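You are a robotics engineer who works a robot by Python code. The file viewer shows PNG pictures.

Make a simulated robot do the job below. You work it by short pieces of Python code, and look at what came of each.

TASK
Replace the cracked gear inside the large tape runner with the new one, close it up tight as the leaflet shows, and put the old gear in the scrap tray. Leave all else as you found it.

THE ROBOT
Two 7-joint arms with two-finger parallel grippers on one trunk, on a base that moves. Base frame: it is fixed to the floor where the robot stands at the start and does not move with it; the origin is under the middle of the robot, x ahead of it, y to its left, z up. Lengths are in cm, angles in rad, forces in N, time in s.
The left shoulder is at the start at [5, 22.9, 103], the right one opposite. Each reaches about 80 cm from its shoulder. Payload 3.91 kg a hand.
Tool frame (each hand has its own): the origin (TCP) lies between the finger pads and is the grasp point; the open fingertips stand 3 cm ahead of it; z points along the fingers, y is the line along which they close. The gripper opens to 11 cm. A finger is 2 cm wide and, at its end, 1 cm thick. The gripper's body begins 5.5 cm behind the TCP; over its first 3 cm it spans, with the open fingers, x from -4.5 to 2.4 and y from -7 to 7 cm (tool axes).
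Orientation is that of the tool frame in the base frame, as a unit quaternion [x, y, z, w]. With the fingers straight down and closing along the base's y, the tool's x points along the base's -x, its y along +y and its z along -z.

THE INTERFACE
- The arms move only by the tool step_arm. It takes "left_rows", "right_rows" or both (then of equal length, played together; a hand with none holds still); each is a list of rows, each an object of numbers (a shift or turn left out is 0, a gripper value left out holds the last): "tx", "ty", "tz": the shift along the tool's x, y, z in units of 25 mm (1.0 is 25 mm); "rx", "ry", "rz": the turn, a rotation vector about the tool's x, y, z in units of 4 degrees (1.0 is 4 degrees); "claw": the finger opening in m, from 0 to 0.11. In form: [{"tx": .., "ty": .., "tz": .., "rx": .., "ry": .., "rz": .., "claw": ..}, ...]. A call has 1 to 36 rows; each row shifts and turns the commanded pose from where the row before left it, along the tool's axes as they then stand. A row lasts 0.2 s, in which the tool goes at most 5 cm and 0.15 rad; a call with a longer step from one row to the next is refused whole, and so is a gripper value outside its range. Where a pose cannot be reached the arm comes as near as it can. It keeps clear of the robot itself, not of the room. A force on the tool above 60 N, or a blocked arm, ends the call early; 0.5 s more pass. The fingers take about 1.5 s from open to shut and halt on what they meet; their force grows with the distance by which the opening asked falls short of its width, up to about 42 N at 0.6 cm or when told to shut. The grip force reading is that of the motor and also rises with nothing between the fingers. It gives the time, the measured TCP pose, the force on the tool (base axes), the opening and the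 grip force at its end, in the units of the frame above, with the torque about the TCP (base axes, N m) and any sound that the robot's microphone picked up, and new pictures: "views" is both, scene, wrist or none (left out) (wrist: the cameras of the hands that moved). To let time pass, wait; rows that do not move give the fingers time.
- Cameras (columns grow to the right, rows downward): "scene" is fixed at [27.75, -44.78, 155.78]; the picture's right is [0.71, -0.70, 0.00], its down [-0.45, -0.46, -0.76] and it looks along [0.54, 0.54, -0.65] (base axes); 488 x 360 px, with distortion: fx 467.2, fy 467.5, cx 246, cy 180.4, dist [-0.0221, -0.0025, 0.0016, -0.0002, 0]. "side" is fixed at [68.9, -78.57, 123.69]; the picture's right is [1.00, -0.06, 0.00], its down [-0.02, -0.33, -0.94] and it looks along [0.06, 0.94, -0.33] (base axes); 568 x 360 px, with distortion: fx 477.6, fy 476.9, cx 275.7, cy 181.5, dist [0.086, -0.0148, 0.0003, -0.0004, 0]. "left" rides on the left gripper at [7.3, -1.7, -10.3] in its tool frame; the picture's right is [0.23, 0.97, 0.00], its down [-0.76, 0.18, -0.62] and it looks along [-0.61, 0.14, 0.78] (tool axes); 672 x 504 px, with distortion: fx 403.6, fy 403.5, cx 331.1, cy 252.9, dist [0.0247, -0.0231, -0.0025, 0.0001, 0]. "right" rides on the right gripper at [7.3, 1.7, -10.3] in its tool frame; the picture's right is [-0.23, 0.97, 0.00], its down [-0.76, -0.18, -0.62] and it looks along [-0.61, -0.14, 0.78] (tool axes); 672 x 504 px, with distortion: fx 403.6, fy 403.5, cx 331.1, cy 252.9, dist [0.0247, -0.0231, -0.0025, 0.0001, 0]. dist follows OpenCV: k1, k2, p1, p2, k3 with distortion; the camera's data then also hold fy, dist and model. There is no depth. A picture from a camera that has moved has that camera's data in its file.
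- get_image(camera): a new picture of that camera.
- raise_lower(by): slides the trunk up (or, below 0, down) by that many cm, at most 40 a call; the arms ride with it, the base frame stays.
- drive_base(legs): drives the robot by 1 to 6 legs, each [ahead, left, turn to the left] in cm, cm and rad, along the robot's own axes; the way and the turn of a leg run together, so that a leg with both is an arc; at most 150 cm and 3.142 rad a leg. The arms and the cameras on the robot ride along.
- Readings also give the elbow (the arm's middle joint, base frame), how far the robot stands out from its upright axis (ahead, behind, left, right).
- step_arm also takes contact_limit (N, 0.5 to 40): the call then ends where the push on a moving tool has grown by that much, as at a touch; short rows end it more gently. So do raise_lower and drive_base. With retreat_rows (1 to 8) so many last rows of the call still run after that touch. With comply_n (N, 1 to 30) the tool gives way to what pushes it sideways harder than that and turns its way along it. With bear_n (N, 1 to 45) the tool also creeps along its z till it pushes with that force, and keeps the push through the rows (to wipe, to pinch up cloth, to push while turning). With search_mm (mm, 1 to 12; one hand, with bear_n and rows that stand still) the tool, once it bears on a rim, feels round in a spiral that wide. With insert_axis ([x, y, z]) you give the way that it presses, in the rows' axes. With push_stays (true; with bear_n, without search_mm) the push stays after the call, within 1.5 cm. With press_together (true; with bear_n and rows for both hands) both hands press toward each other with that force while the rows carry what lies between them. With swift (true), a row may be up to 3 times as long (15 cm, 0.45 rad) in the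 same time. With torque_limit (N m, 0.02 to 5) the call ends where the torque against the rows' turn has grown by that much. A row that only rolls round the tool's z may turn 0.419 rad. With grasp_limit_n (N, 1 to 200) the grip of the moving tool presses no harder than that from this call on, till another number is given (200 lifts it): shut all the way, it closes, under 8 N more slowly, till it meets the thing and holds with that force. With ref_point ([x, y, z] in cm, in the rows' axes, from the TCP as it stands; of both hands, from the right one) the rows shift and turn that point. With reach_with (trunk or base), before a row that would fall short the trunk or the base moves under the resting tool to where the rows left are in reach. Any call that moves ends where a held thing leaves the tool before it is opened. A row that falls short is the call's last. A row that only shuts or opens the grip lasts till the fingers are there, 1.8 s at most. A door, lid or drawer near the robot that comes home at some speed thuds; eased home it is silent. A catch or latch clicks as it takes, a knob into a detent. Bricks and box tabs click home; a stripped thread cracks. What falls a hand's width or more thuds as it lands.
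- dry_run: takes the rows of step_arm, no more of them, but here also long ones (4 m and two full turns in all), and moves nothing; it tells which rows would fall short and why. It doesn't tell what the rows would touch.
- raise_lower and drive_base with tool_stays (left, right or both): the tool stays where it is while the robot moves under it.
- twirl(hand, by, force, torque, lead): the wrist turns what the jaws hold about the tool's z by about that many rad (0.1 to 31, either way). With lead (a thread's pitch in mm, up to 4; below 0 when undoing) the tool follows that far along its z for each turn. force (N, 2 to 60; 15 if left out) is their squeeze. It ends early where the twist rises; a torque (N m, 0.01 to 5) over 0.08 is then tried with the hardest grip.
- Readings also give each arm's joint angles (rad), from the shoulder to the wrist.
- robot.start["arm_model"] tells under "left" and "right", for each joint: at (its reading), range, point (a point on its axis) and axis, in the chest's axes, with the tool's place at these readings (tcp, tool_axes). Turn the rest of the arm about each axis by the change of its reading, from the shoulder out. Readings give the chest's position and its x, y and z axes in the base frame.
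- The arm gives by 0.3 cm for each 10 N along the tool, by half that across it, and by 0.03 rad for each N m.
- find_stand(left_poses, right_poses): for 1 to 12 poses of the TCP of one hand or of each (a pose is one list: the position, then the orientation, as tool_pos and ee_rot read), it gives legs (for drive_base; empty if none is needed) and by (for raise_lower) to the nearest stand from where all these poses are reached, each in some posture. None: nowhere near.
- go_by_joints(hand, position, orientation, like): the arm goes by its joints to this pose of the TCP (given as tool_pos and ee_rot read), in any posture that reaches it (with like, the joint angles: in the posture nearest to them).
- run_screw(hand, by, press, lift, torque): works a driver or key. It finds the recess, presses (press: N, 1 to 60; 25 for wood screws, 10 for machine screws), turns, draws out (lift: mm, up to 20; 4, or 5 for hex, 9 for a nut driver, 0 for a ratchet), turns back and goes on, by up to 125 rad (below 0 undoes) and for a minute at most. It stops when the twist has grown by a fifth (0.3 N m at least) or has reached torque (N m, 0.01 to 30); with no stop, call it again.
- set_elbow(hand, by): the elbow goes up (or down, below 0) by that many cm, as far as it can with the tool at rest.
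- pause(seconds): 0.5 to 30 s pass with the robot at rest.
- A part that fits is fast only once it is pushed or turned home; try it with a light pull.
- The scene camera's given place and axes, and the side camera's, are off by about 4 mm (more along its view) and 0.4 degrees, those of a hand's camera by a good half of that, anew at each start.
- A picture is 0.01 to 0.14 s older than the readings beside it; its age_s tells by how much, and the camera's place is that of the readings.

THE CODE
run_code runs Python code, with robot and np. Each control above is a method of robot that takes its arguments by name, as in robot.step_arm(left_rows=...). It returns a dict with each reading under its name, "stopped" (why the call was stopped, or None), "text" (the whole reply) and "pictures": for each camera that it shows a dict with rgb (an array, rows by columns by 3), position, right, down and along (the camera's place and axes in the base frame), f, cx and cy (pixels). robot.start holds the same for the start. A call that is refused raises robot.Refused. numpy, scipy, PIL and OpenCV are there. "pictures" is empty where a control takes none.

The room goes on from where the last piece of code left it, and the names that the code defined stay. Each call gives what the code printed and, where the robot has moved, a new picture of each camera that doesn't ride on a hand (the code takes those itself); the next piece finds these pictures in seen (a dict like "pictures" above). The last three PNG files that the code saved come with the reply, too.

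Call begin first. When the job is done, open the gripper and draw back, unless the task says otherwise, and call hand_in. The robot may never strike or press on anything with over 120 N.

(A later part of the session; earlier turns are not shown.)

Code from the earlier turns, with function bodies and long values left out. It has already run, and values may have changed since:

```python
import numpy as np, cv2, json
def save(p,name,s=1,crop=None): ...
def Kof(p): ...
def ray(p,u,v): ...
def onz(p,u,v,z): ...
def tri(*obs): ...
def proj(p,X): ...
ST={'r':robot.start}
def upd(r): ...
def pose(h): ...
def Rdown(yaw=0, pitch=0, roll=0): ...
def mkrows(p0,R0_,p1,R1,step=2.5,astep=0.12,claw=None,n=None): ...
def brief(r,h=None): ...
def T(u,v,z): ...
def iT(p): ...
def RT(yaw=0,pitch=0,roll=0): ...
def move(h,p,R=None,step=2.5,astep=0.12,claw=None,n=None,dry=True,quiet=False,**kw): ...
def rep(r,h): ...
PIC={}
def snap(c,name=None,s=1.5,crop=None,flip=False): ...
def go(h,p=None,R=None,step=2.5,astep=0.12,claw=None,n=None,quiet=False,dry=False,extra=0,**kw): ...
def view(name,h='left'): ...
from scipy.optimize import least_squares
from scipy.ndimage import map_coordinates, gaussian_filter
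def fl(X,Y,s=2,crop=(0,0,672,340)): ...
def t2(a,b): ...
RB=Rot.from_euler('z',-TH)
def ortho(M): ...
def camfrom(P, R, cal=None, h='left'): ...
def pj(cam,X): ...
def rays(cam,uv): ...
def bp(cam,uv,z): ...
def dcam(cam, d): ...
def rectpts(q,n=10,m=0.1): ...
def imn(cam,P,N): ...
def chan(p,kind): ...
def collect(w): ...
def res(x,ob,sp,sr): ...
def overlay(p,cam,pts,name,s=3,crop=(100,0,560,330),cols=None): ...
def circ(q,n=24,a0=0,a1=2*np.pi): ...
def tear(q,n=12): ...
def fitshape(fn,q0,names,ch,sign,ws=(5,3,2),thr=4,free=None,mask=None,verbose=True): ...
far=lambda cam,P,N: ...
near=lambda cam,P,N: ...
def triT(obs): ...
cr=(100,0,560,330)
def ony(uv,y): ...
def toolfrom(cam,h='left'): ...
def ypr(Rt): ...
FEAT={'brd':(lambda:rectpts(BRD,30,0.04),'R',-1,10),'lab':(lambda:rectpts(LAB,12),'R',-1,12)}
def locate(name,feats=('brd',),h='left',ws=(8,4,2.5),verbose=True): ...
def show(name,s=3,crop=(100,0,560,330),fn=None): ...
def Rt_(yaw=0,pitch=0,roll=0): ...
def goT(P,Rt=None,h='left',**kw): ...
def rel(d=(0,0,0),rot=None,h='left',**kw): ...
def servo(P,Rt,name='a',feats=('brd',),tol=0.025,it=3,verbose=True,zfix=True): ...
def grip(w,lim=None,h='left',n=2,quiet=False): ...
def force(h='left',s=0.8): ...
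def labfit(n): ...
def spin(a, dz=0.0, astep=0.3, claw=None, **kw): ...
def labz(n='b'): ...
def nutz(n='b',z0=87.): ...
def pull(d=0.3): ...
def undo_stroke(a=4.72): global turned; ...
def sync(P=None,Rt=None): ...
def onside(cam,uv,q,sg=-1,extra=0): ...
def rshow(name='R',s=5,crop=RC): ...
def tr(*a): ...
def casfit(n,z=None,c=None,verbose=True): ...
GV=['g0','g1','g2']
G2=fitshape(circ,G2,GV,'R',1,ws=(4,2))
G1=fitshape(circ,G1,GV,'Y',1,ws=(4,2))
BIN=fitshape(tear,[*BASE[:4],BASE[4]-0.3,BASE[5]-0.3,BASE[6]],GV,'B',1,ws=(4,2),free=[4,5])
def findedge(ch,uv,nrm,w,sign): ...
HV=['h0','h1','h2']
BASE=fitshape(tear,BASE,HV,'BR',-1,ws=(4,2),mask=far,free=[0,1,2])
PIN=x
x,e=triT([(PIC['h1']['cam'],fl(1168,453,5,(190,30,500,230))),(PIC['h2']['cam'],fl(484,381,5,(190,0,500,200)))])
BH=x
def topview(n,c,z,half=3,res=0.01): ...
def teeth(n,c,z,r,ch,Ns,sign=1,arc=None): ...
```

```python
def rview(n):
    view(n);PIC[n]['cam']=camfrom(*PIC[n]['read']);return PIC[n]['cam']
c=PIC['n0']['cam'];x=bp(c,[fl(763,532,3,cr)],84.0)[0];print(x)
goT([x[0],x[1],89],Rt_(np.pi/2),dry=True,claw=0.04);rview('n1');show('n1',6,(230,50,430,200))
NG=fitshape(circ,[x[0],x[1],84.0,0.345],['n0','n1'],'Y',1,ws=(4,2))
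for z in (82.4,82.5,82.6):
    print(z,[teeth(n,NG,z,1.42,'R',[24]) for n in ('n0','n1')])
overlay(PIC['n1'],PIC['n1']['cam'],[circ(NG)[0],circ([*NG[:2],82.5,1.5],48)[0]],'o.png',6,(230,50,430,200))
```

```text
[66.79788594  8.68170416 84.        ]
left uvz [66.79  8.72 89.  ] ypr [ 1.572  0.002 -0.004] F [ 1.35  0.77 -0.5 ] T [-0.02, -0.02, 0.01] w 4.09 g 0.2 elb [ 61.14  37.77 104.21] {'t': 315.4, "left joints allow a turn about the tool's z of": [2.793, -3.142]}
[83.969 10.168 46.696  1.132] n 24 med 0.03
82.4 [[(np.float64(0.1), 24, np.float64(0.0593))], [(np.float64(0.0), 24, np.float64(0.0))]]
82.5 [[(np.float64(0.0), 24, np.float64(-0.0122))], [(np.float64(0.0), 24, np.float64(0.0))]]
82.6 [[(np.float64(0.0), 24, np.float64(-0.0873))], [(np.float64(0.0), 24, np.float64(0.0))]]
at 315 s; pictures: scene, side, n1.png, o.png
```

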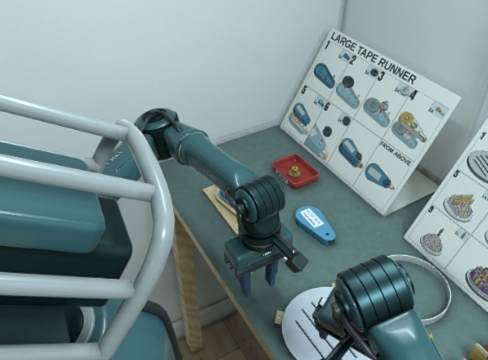

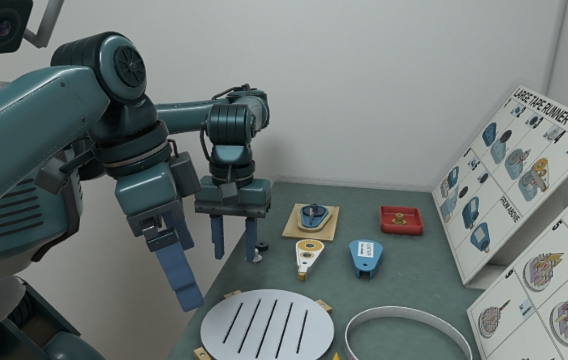

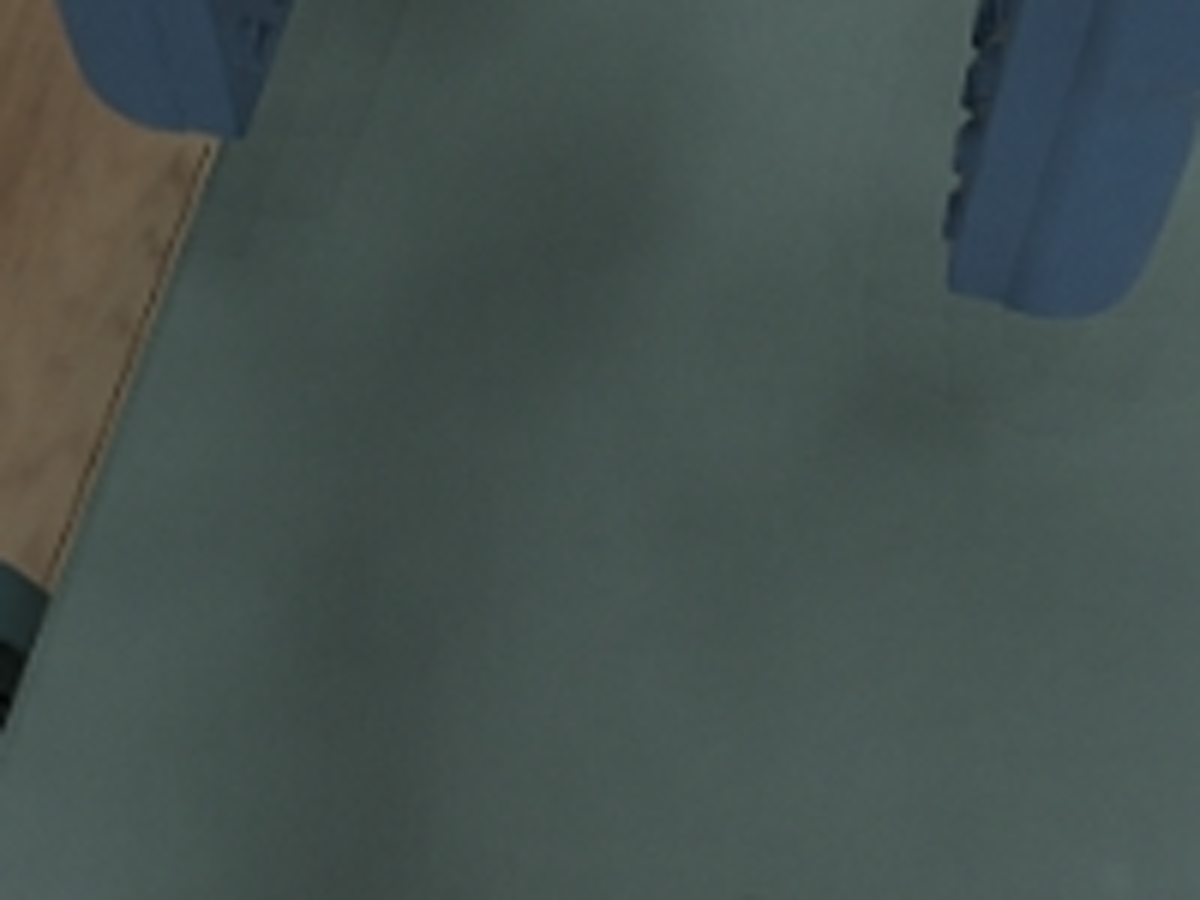

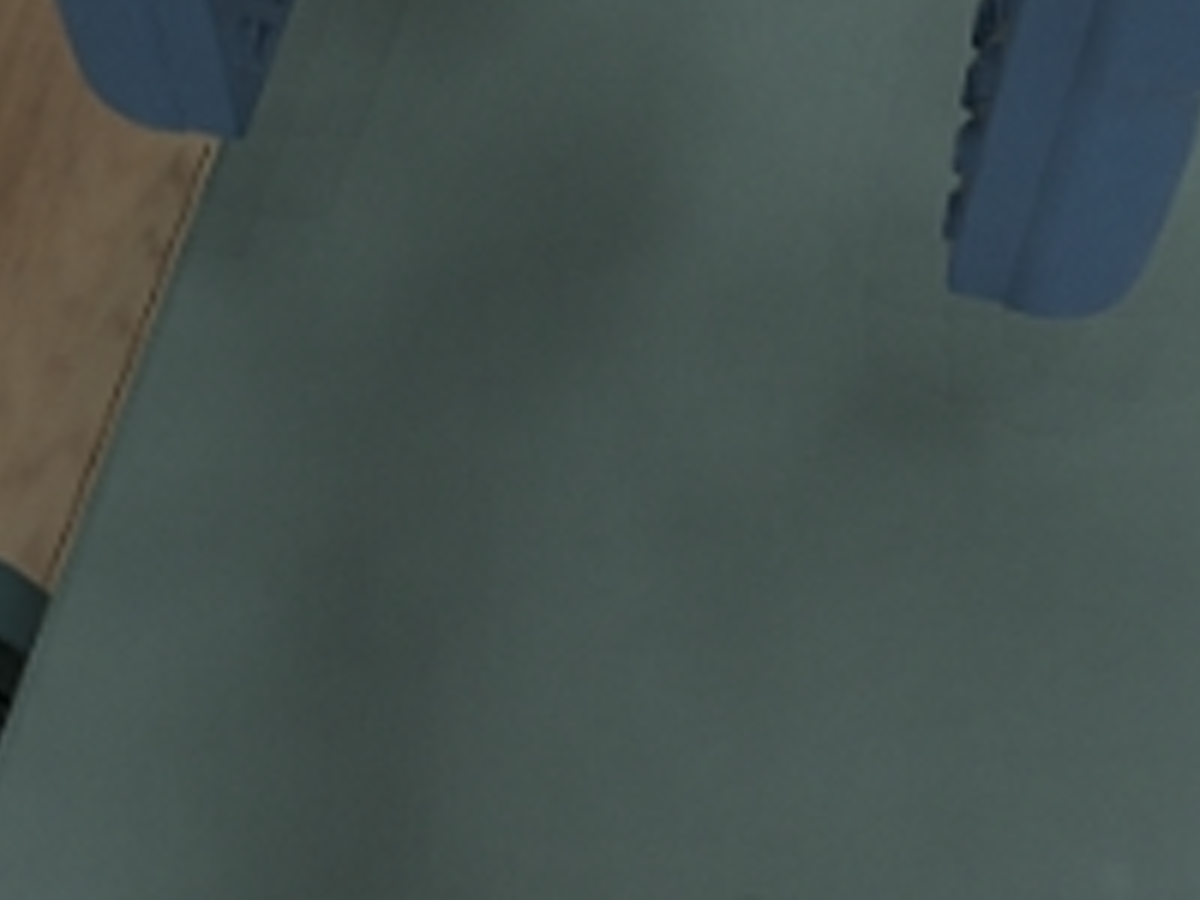

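```python
show('n1',2,(0,0,672,340))
print(ST['r']['text'])
save(seen['side'],'sd.png',6,(170,190,350,320))
p=robot.get_image(camera='scene')['pictures']['scene'];save(p,'sc.png',5,(180,190,380,340))
```

```text
t: 315.4
left_tool_pos: [66.77, -8.88, 89.0]
left_ee_rot: [-0.609, 0.793, -0.001, 0.002]
left_force: [1.5, 0.4, -0.5]
left_torque: [-0.02, -0.02, 0.01]
left_width: 4.09
left_grasp_force: 0.2
left_joint angles: [1.597, 0.665, -1.438, 2.119, -1.48, 1.691, -0.108]
left_elbow: [68.84, 20.64, 104.21]
right_tool_pos: [61.73, -33.13, 100.23]
right_ee_rot: [-0.086, 0.985, 0.014, 0.148]
right_force: [0.5, 0.2, -0.8]
right_torque: [0.0, 0.05, 0.01]
right_width: 11.0
right_grasp_force: 0.0
right_joint angles: [1.791, 0.808, -1.258, 2.173, -1.415, 1.693, -2.183]
right_elbow: [43.85, -59.75, 108.85]
left joints allow a turn about the tool's z of: [2.793, -3.142]
trunk travel left (down, up): [-25.1, 25.2]
robot x, y, heading: [29.37, -10.63, -0.263]
stands out: [41.8, 29.5, 46.6, 50.6]
chest position: [29.07, -10.32, 103.39]
chest axes: [[0.9655, -0.2602, 0.0], [0.2602, 0.9655, 0.0], [0.0, 0.0, 1.0]]
at 315 s; pictures: n1.png, sd.png, sc.png
```

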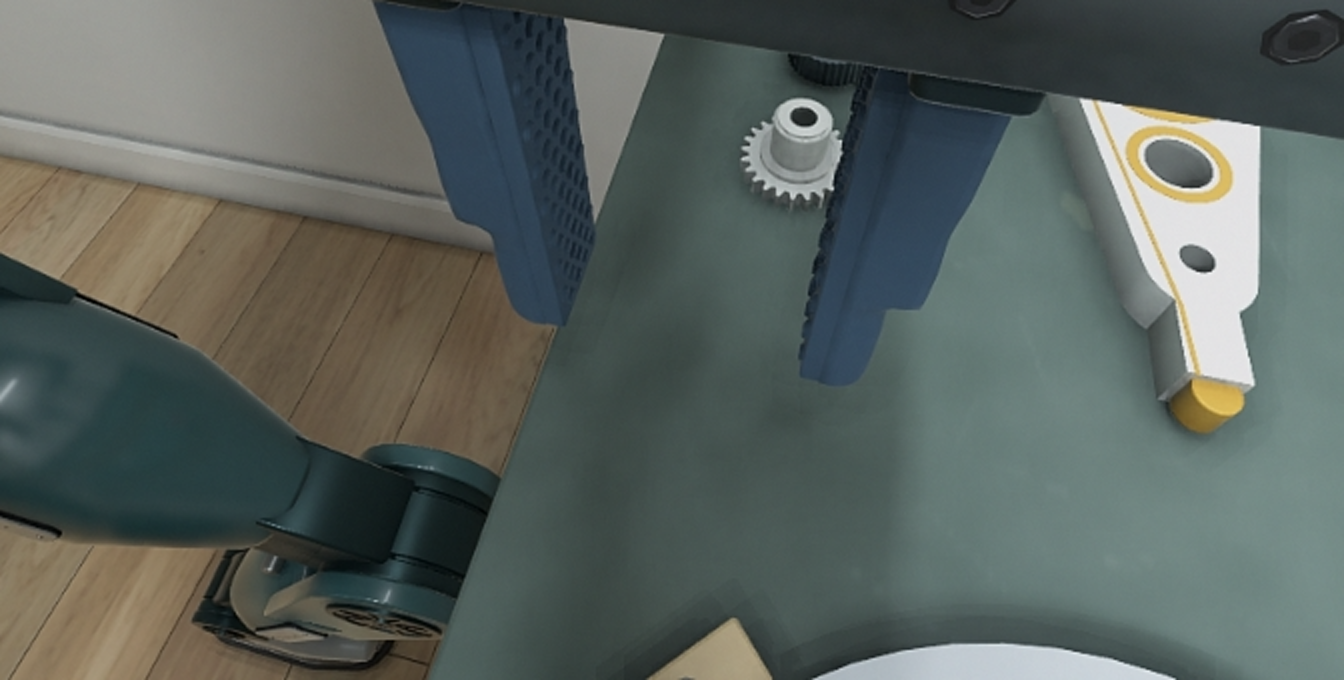

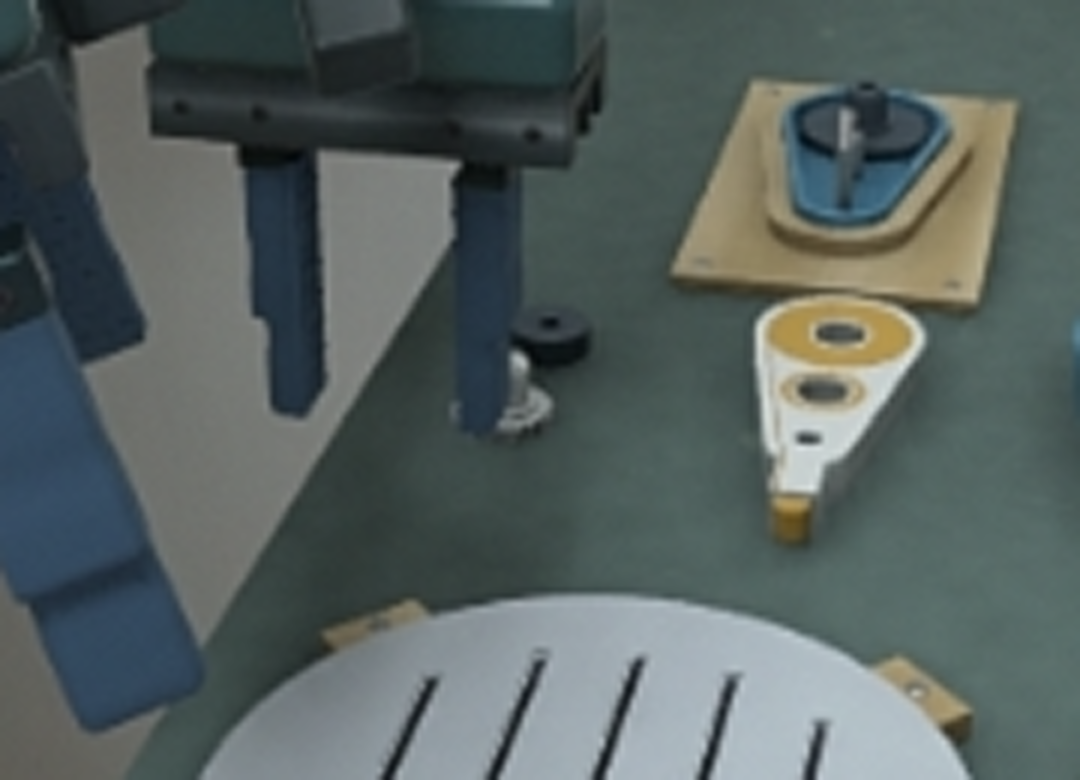

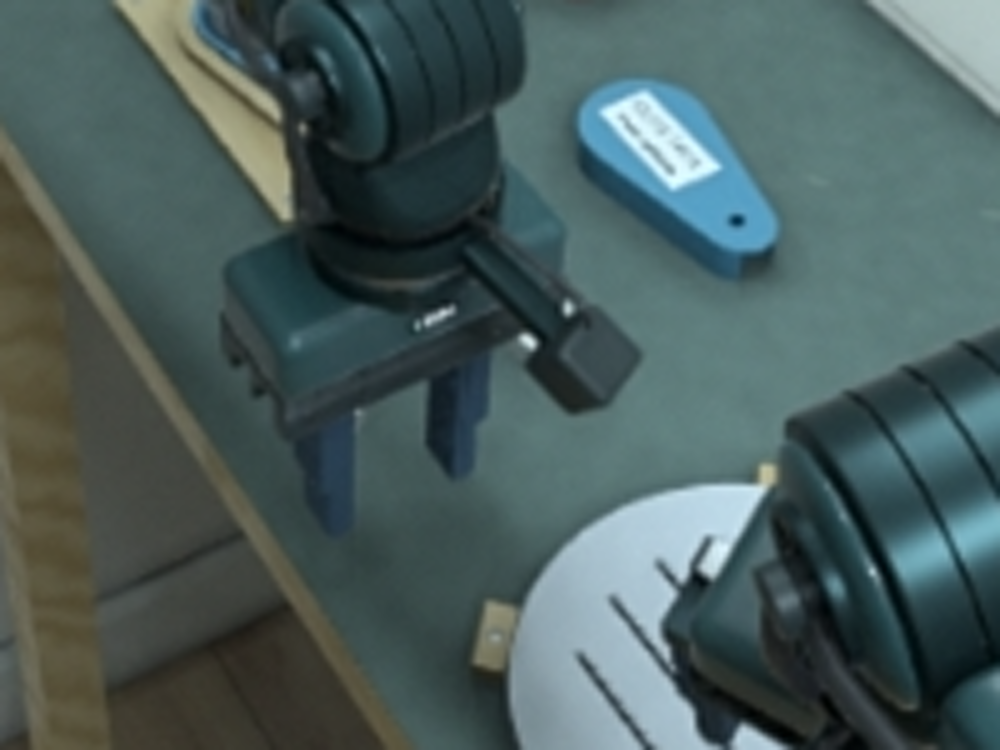

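```python
c=PIC['n1']['cam'];x=bp(c,[fl(802,116)],84.0)[0];print(x)
rel((0,0,2.5),quiet=True)
r=goT([x[0],x[1],91.5],Rt_(np.pi/2),dry=True,step=1.5);print(r['text'][-300:])
rview('n2');show('n2')
r=upd(robot.pause(seconds=2));rview('n3')
print(np.abs(PIC['n2']['rgb'].astype(int)-PIC['n3']['rgb']).max(2).mean())
```

```text
[68.11200873 15.86970489 84.        ]
left uvz [68.07 15.98 91.49] ypr [ 1.569  0.003 -0.002] F [-0.17 -0.15 -0.6 ] T [-0.03, -0.02, -0.02] w 4.09 g 0.0 elb [ 56.82  43.2  104.94] {'t': 317.4, "left joints allow a turn about the tool's z of": [2.618, -3.316]}
llow a turn about the tool's z of: [2.618, -3.316]
trunk travel left (down, up): [-25.1, 25.2]
robot x, y, heading: [29.37, -10.63, -0.263]
stands out: [42.8, 29.5, 52.1, 50.6]
chest position: [29.07, -10.31, 103.39]
chest axes: [[0.9655, -0.2602, 0.0], [0.2602, 0.9655, -0.0002], [0.0, 0.0002, 1.0]]
11.235777470710506
at 319 s; pictures: scene, side, n2.png
```

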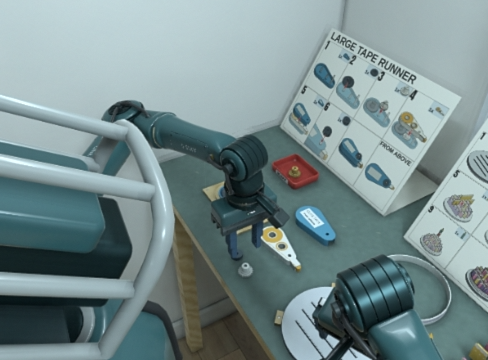

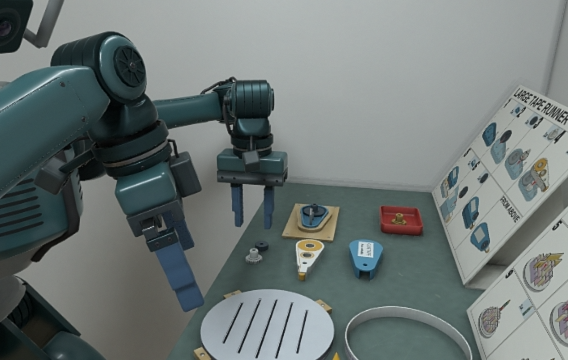

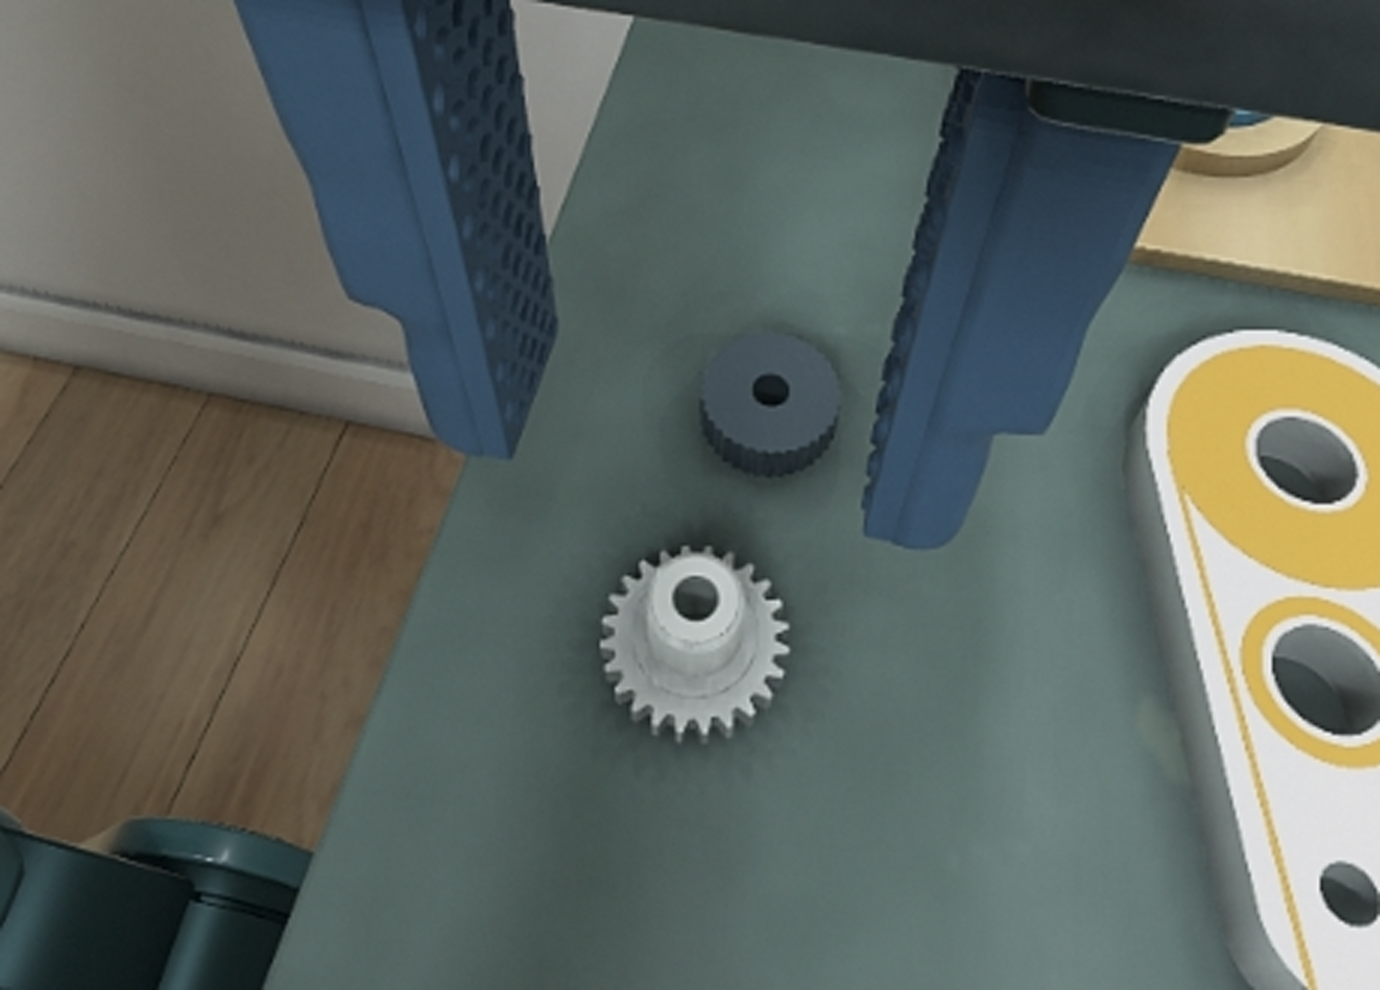

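```python
x=bp(PIC['n3']['cam'],[fl(695,598,3,cr)],84.0)[0];print(x)
NG=fitshape(circ,[x[0],x[1],84.0,0.345],['n1','n3'],'Y',1,ws=(4,2))
NG=fitshape(circ,[x[0],x[1],84.0,0.345],['n3'],'Y',1,ws=(4,2),free=[0,1])
for z in (82.4,82.5,82.6): print(z,teeth('n3',NG,z,1.42,'R',[24]))
goT([NG[0],NG[1],87.6],Rt_(np.pi/2),claw=0.028,step=1,extra=1)
rview('n4');NG=fitshape(circ,NG,['n4'],'Y',1,ws=(8,4,2),free=[0,1])
print(iT(pose('left')[0]),NG[:2]-iT(pose('left')[0])[:2])
for z in (82.4,82.5,82.6): print(z,teeth('n4',NG,z,1.42,'R',[24]))
overlay(PIC['n4'],PIC['n4']['cam'],[circ(NG)[0],circ([*NG[:2],82.5,1.5],48)[0]],'o.png',6,(230,50,430,230))
```

```text
[68.09050068 15.63533468 84.        ]
[68.141 15.529 84.35   0.335] n 48 med 0.1
[68.108 15.668 84.     0.345] n 24 med 0.04
82.4 [(np.float64(27.9), 24, np.float64(0.0675))]
82.5 [(np.float64(28.8), 24, np.float64(0.0659))]
82.6 [(np.float64(23.1), 24, np.float64(0.0633))]
left uvz [67.99 15.77 87.66] ypr [ 1.569  0.002 -0.001] F [ 0.75  0.3  -0.2 ] T [-0.01, 0.04, -0.01] w 2.91 g 0.0 elb [ 56.85  43.47 103.31] {'t': 320.5, "left joints allow a turn about the tool's z of": [2.618, -3.316]}
[68.055 15.695 84.     0.345] n 24 med 0.05
[67.99 15.77 87.66] [ 0.06490023 -0.0748234 ]
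82.4 [(np.float64(19.8), 24, np.float64(0.0671))]
82.5 [(np.float64(22.1), 24, np.float64(0.0655))]
82.6 [(np.float64(15.6), 24, np.float64(0.0643))]
at 321 s; pictures: scene, side, o.png
```

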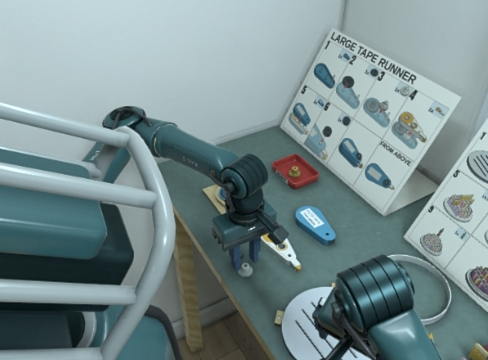

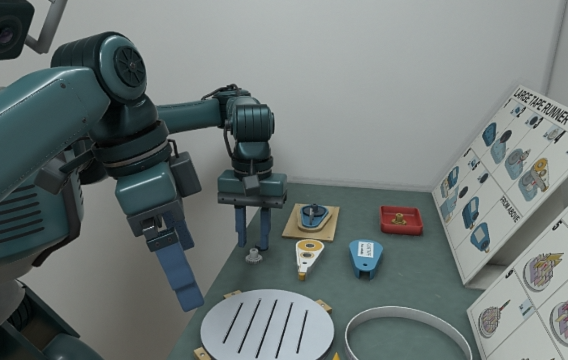

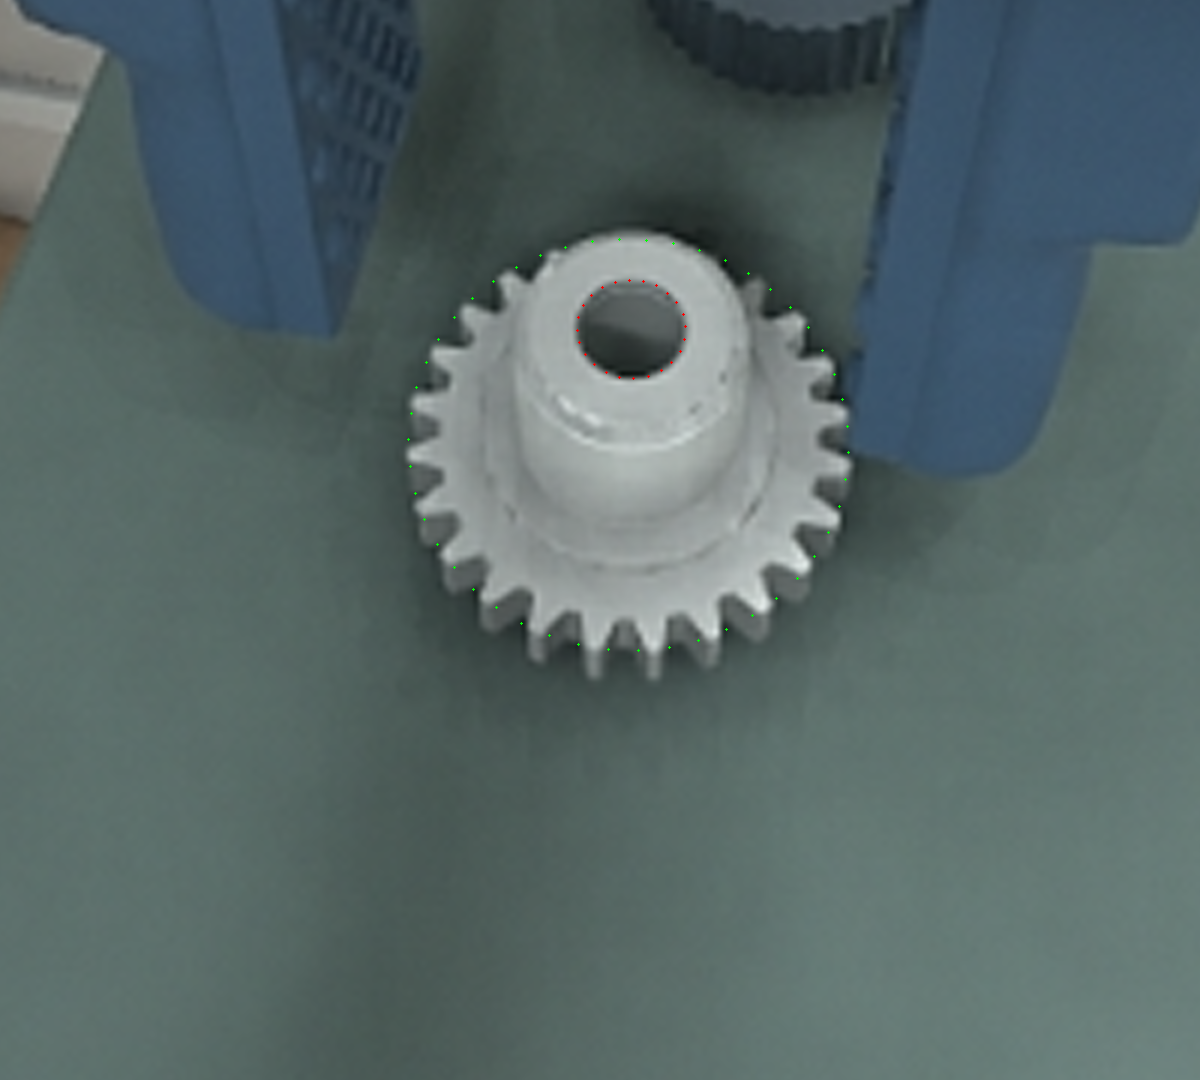

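```python
rel((0.03,-0.04,-1.7),step=0.4,contact_limit=4)
rview('n5');NG=fitshape(circ,NG,['n5'],'Y',1,ws=(8,4,2),free=[0,1])
e=NG[:2]-iT(pose('left')[0])[:2];print(e)
assert np.abs(e).max()<0.25
grip(0,10);print(force())
rview('n6');NG=fitshape(circ,NG,['n6'],'Y',1,ws=(8,4,2),free=[0,1])
Pt=RB.apply(PIC['n6']['read'][0]);Rt=RB*PIC['n6']['read'][1]
GT=Rt.inv().apply(NG[:3]-Pt);print('hub top in tool',GT)
show('n6',6,(230,50,430,230))
rel((0,0,6),step=0.8,quiet=True)
rview('n7');show('n7',6,(230,50,430,230))
```

```text
left uvz [67.97 15.71 85.95] ypr [ 1.569 -0.004 -0.005] F [-0.02 -0.32 -0.1 ] T [-0.01, -0.01, -0.03] w 2.91 g 0.2 elb [ 56.49  43.55 102.6 ] {'t': 322.2, "left joints allow a turn about the tool's z of": [2.618, -3.316]}
[68.04  15.764 84.     0.345] n 24 med 0.14
[0.06962094 0.05377419]
left uvz [67.98 15.71 85.96] ypr [ 1.572 -0.     0.   ] F [-0.35  0.53 -0.7 ] T [-0.01, 0.0, 0.01] w 1.37 g 10.0 elb [ 56.49  43.52 102.52] {'t': 324.0, "left joints allow a turn about the tool's z of": [2.618, -3.316]}
(array([-0.22,  0.04, -0.4 ]), array([-0.03,  0.02, -0.04]))
[67.943 15.762 84.     0.345] n 24 med 0.16
hub top in tool [-0.04800065  0.03674474  1.96      ]
at 327 s; pictures: scene, side, n6.png, n7.png
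```

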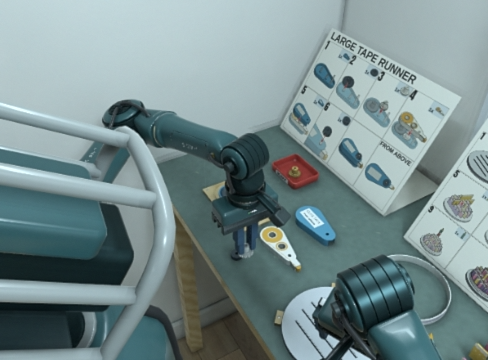

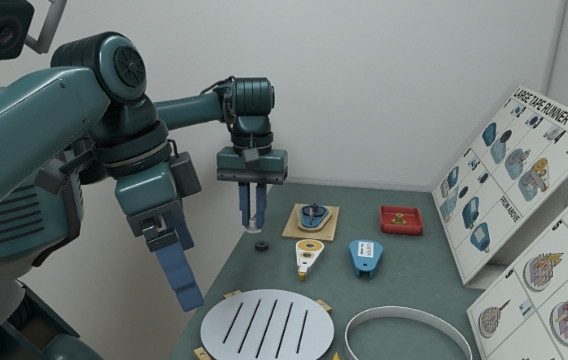

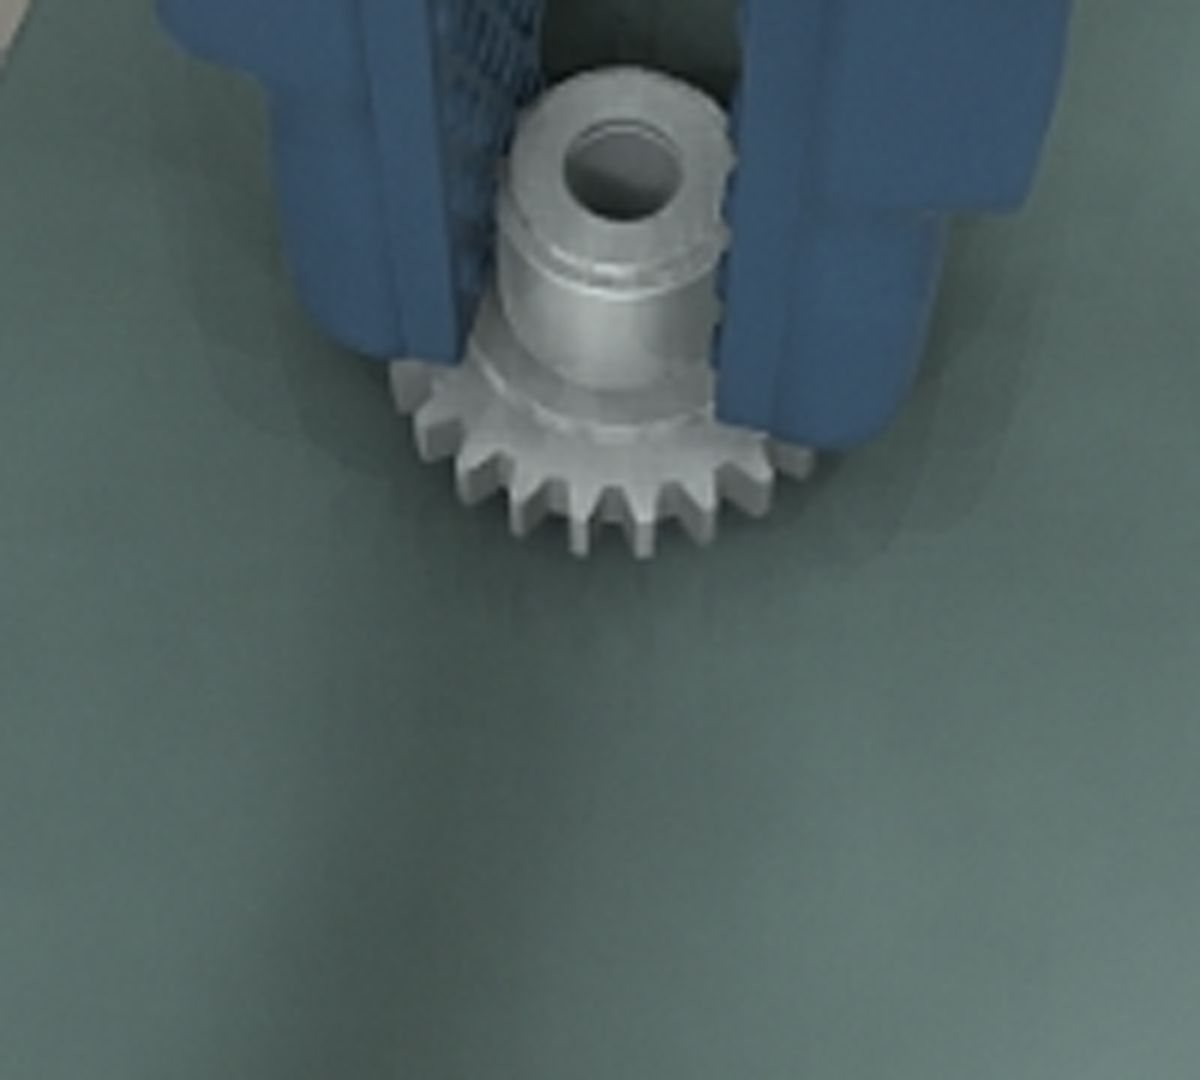

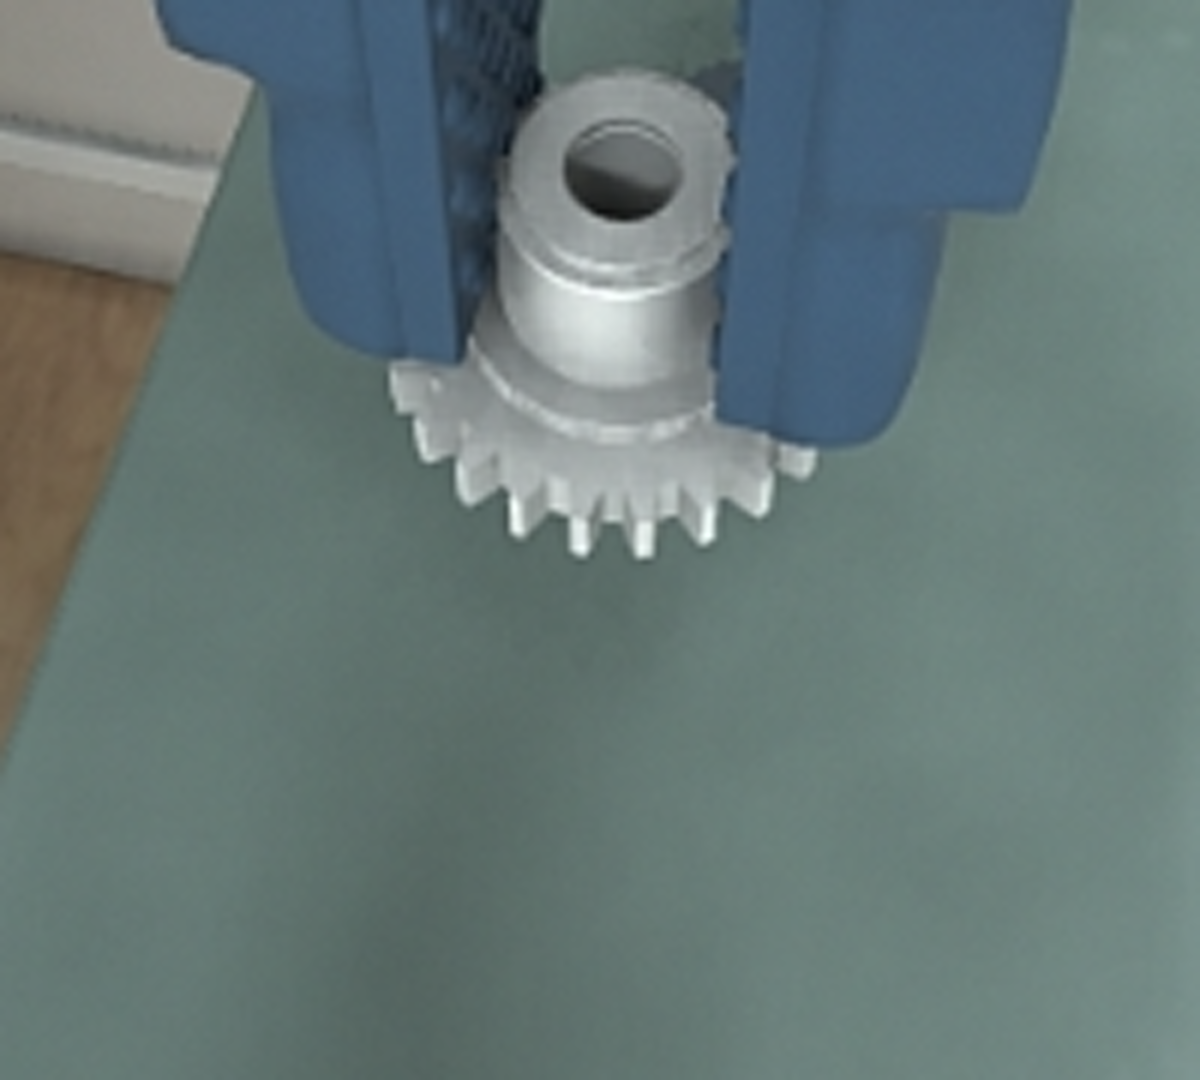

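```python
BIN=fitshape(tear,[*BASE[:4],BIN[4],BIN[5],BASE[6]],HV,'B',1,ws=(3,2),free=[0,1,2,4,5])
FEAT['bin']=(lambda:tear(BIN,14),'B',1,5)
rel((0,0,1),quiet=True)
goT([76.28,33,93],Rt_(np.pi/2),dry=True,step=1.5,quiet=True)
goT([76.28,33,89.5],step=0.7,quiet=True)
goT([64,5,97],Rt_(np.radians(40),0.6),h='right',dry=True,quiet=True)
RV=([67.0,20.5,92],Rt_(np.radians(48),0.85))
goT(*RV,h='right',dry=True)
view('a');locate('a');P,Rm=locate('a',('brd','bin'))
hub=P+Rm.apply(GT);print('hub',hub)
cam=PIC['a']['cam']
print(teeth('a',hub,hub[2]-1.5,1.42,'R',[24],arc=(-np.pi/2-0.785,-np.pi/2+0.785)))
overlay(PIC['a'],cam,[tear(BIN,14)[0],circ([*hub,0.345])[0],circ([*PIN,0.17])[0],circ([*hub[:2],hub[2]-1.5,1.5],48)[0],circ([*hub[:2],hub[2]-2,1.5],48)[0]],'o.png',5,(190,10,500,230))
rshow('R0',7,(240,100,420,240))
```

```text
[76.333 29.907  0.017  6.82   2.675  1.329 83.711] n 163 med 0.11
right uvz [67.06 20.61 92.12] ypr [0.842 0.85  0.002] F [1.11 0.5  0.5 ] T [0.01, -0.01, -0.02] w 11.0 g 0.0 elb [ 66.16 -19.12 106.33] {'t': 336.0, "right joints allow a turn about the tool's z of": [2.793, -1.571]}
a tool [76.252 33.074 89.473] ypr [ 1.5694 -0.0016 -0.0001] d [ 0.055 -0.104 -0.017 -0.002 -0.    -0.002] n [54] med 0.04
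a tool [76.249 33.042 89.481] ypr [ 1.57   -0.0002 -0.0003] d [ 0.052 -0.136 -0.009 -0.    -0.    -0.002] n [54, 47] med 0.07
hub [76.21310779 33.0895465  87.52108839]
[(np.float64(11.6), 24, np.float64(0.0498))]
at 336 s; pictures: scene, side, o.png, R0.png
```

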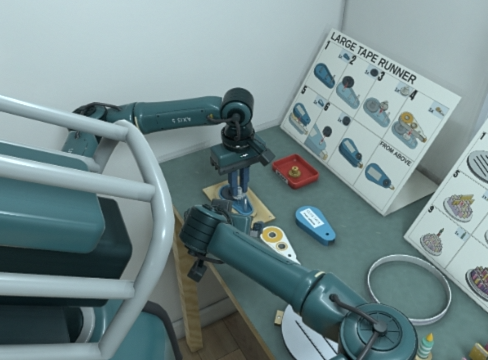

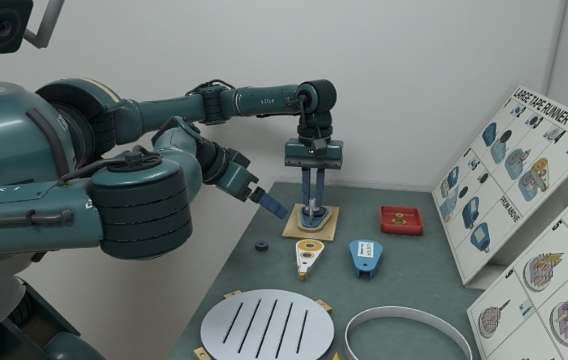

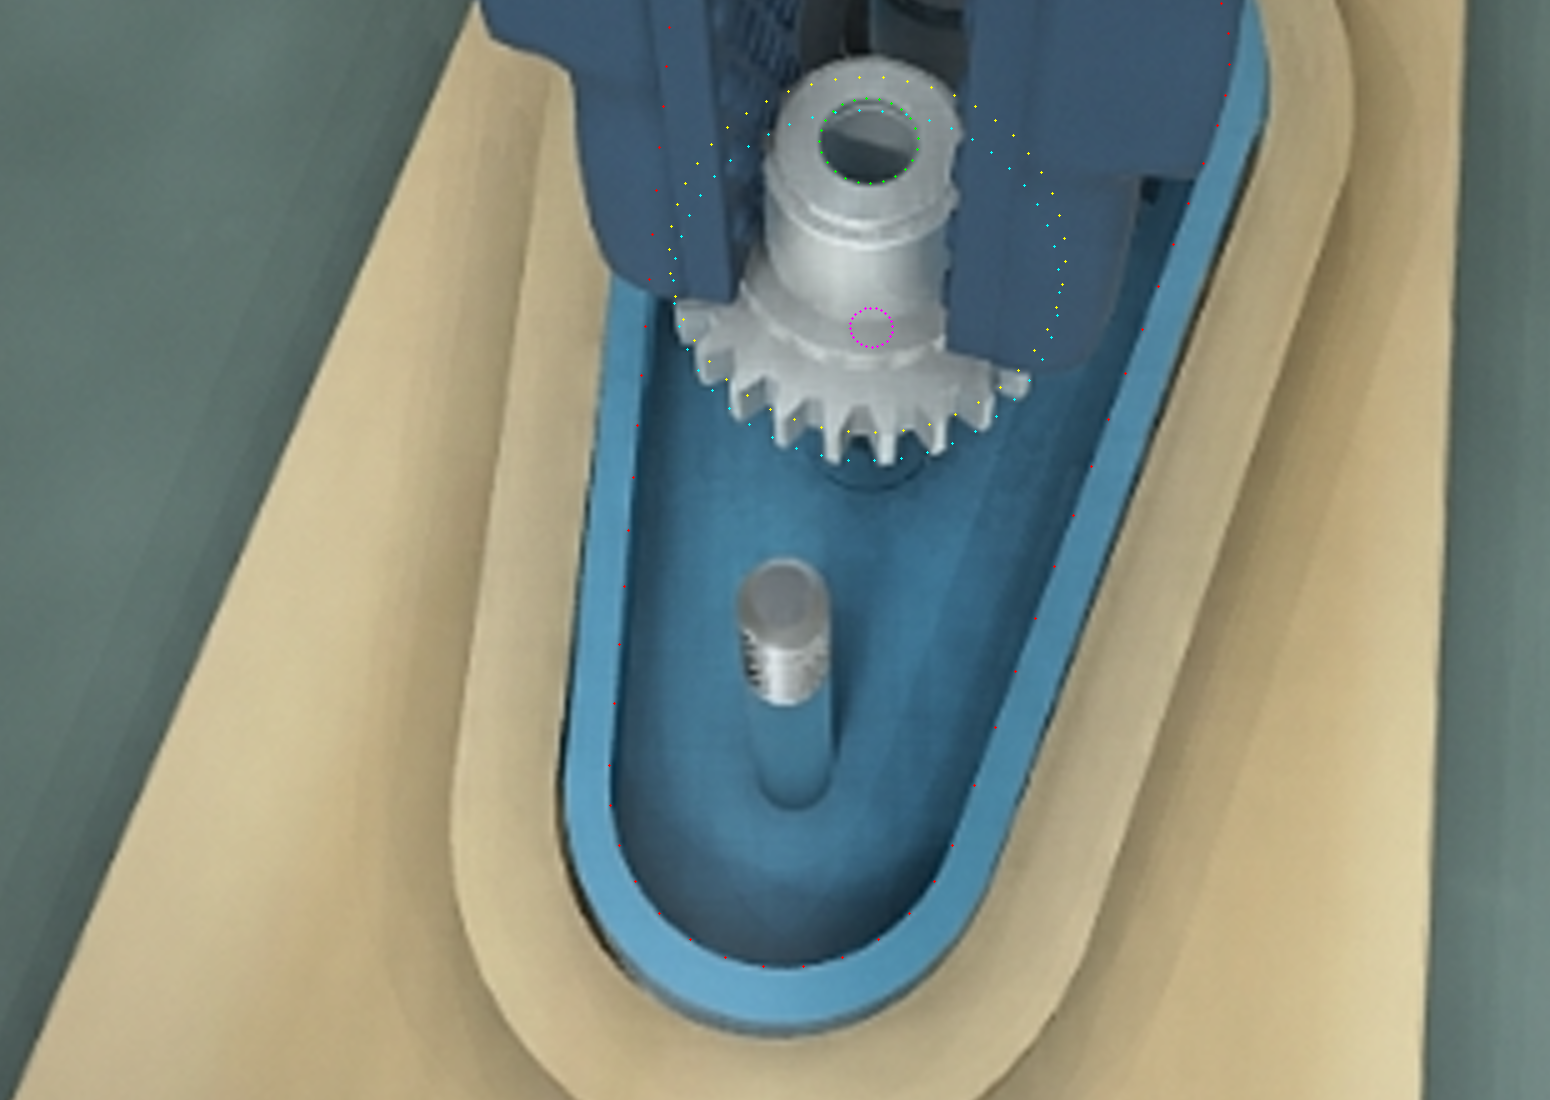

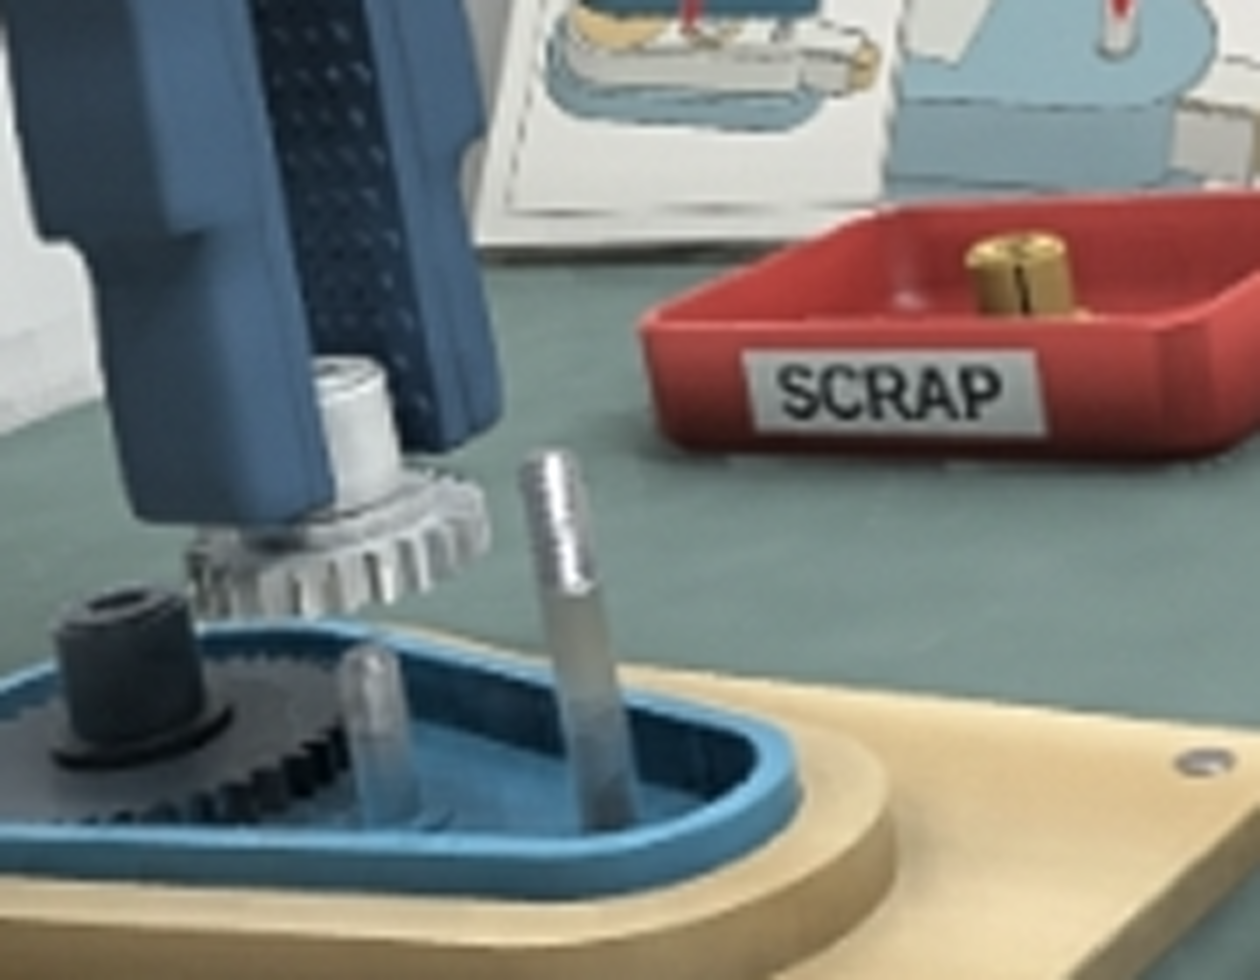

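```python
RGn=Rt_(np.pi/2+0.02)
def gtarget(ztop): return np.array([PIN[0],PIN[1],ztop])-RGn.apply(GT)
FB=('brd','bin')
sync(P,Rm)
servo(gtarget(87.1),RGn,feats=FB,it=4,tol=0.03)
P,Rm=PIC['a']['tool'];hub=P+Rm.apply(GT);print('hub',hub)
view('R0','right');c=camfrom(*PIC['R0']['read'],h='right')
cR=(240,100,420,240)
# align right camera by stud top and pin top (rotation only)
obs=np.array([fl(547,457,7,cR),fl(369,650,7,cR)]);Xs=np.array([[76.328,30.1,86.867],PIN])
s=least_squares(lambda d:np.r_[(pj(dcam(c,d),Xs)-obs).ravel(),d[:3]/0.3,d[3:]/0.01],np.zeros(6));print(s.x,s.fun[:4])
RCAM=dcam(c,s.x)
overlay(PIC['R0'],RCAM,[circ([*hub[:2],hub[2]-1.5,1.5],48)[0],circ([*hub[:2],hub[2]-0.08,0.72])[0],circ([*PIN,0.17])[0],circ([*BH,0.345])[0]],'o.png',9,(290,110,420,210))
```

```text
servo 4 tool [76.372 32.958 89.101] ypr [ 1.5842 -0.0004 -0.0005] err [-0.054 -0.006 -0.041]
hub [76.33559826 33.00428932 87.14051141]
[ 0.0240142  -0.09961752 -0.05083976 -0.00050927  0.00180024 -0.00129931] [-0.48373344 -0.02069896  0.44174328 -0.00556336]
at 338 s; pictures: scene, side, o.png
```

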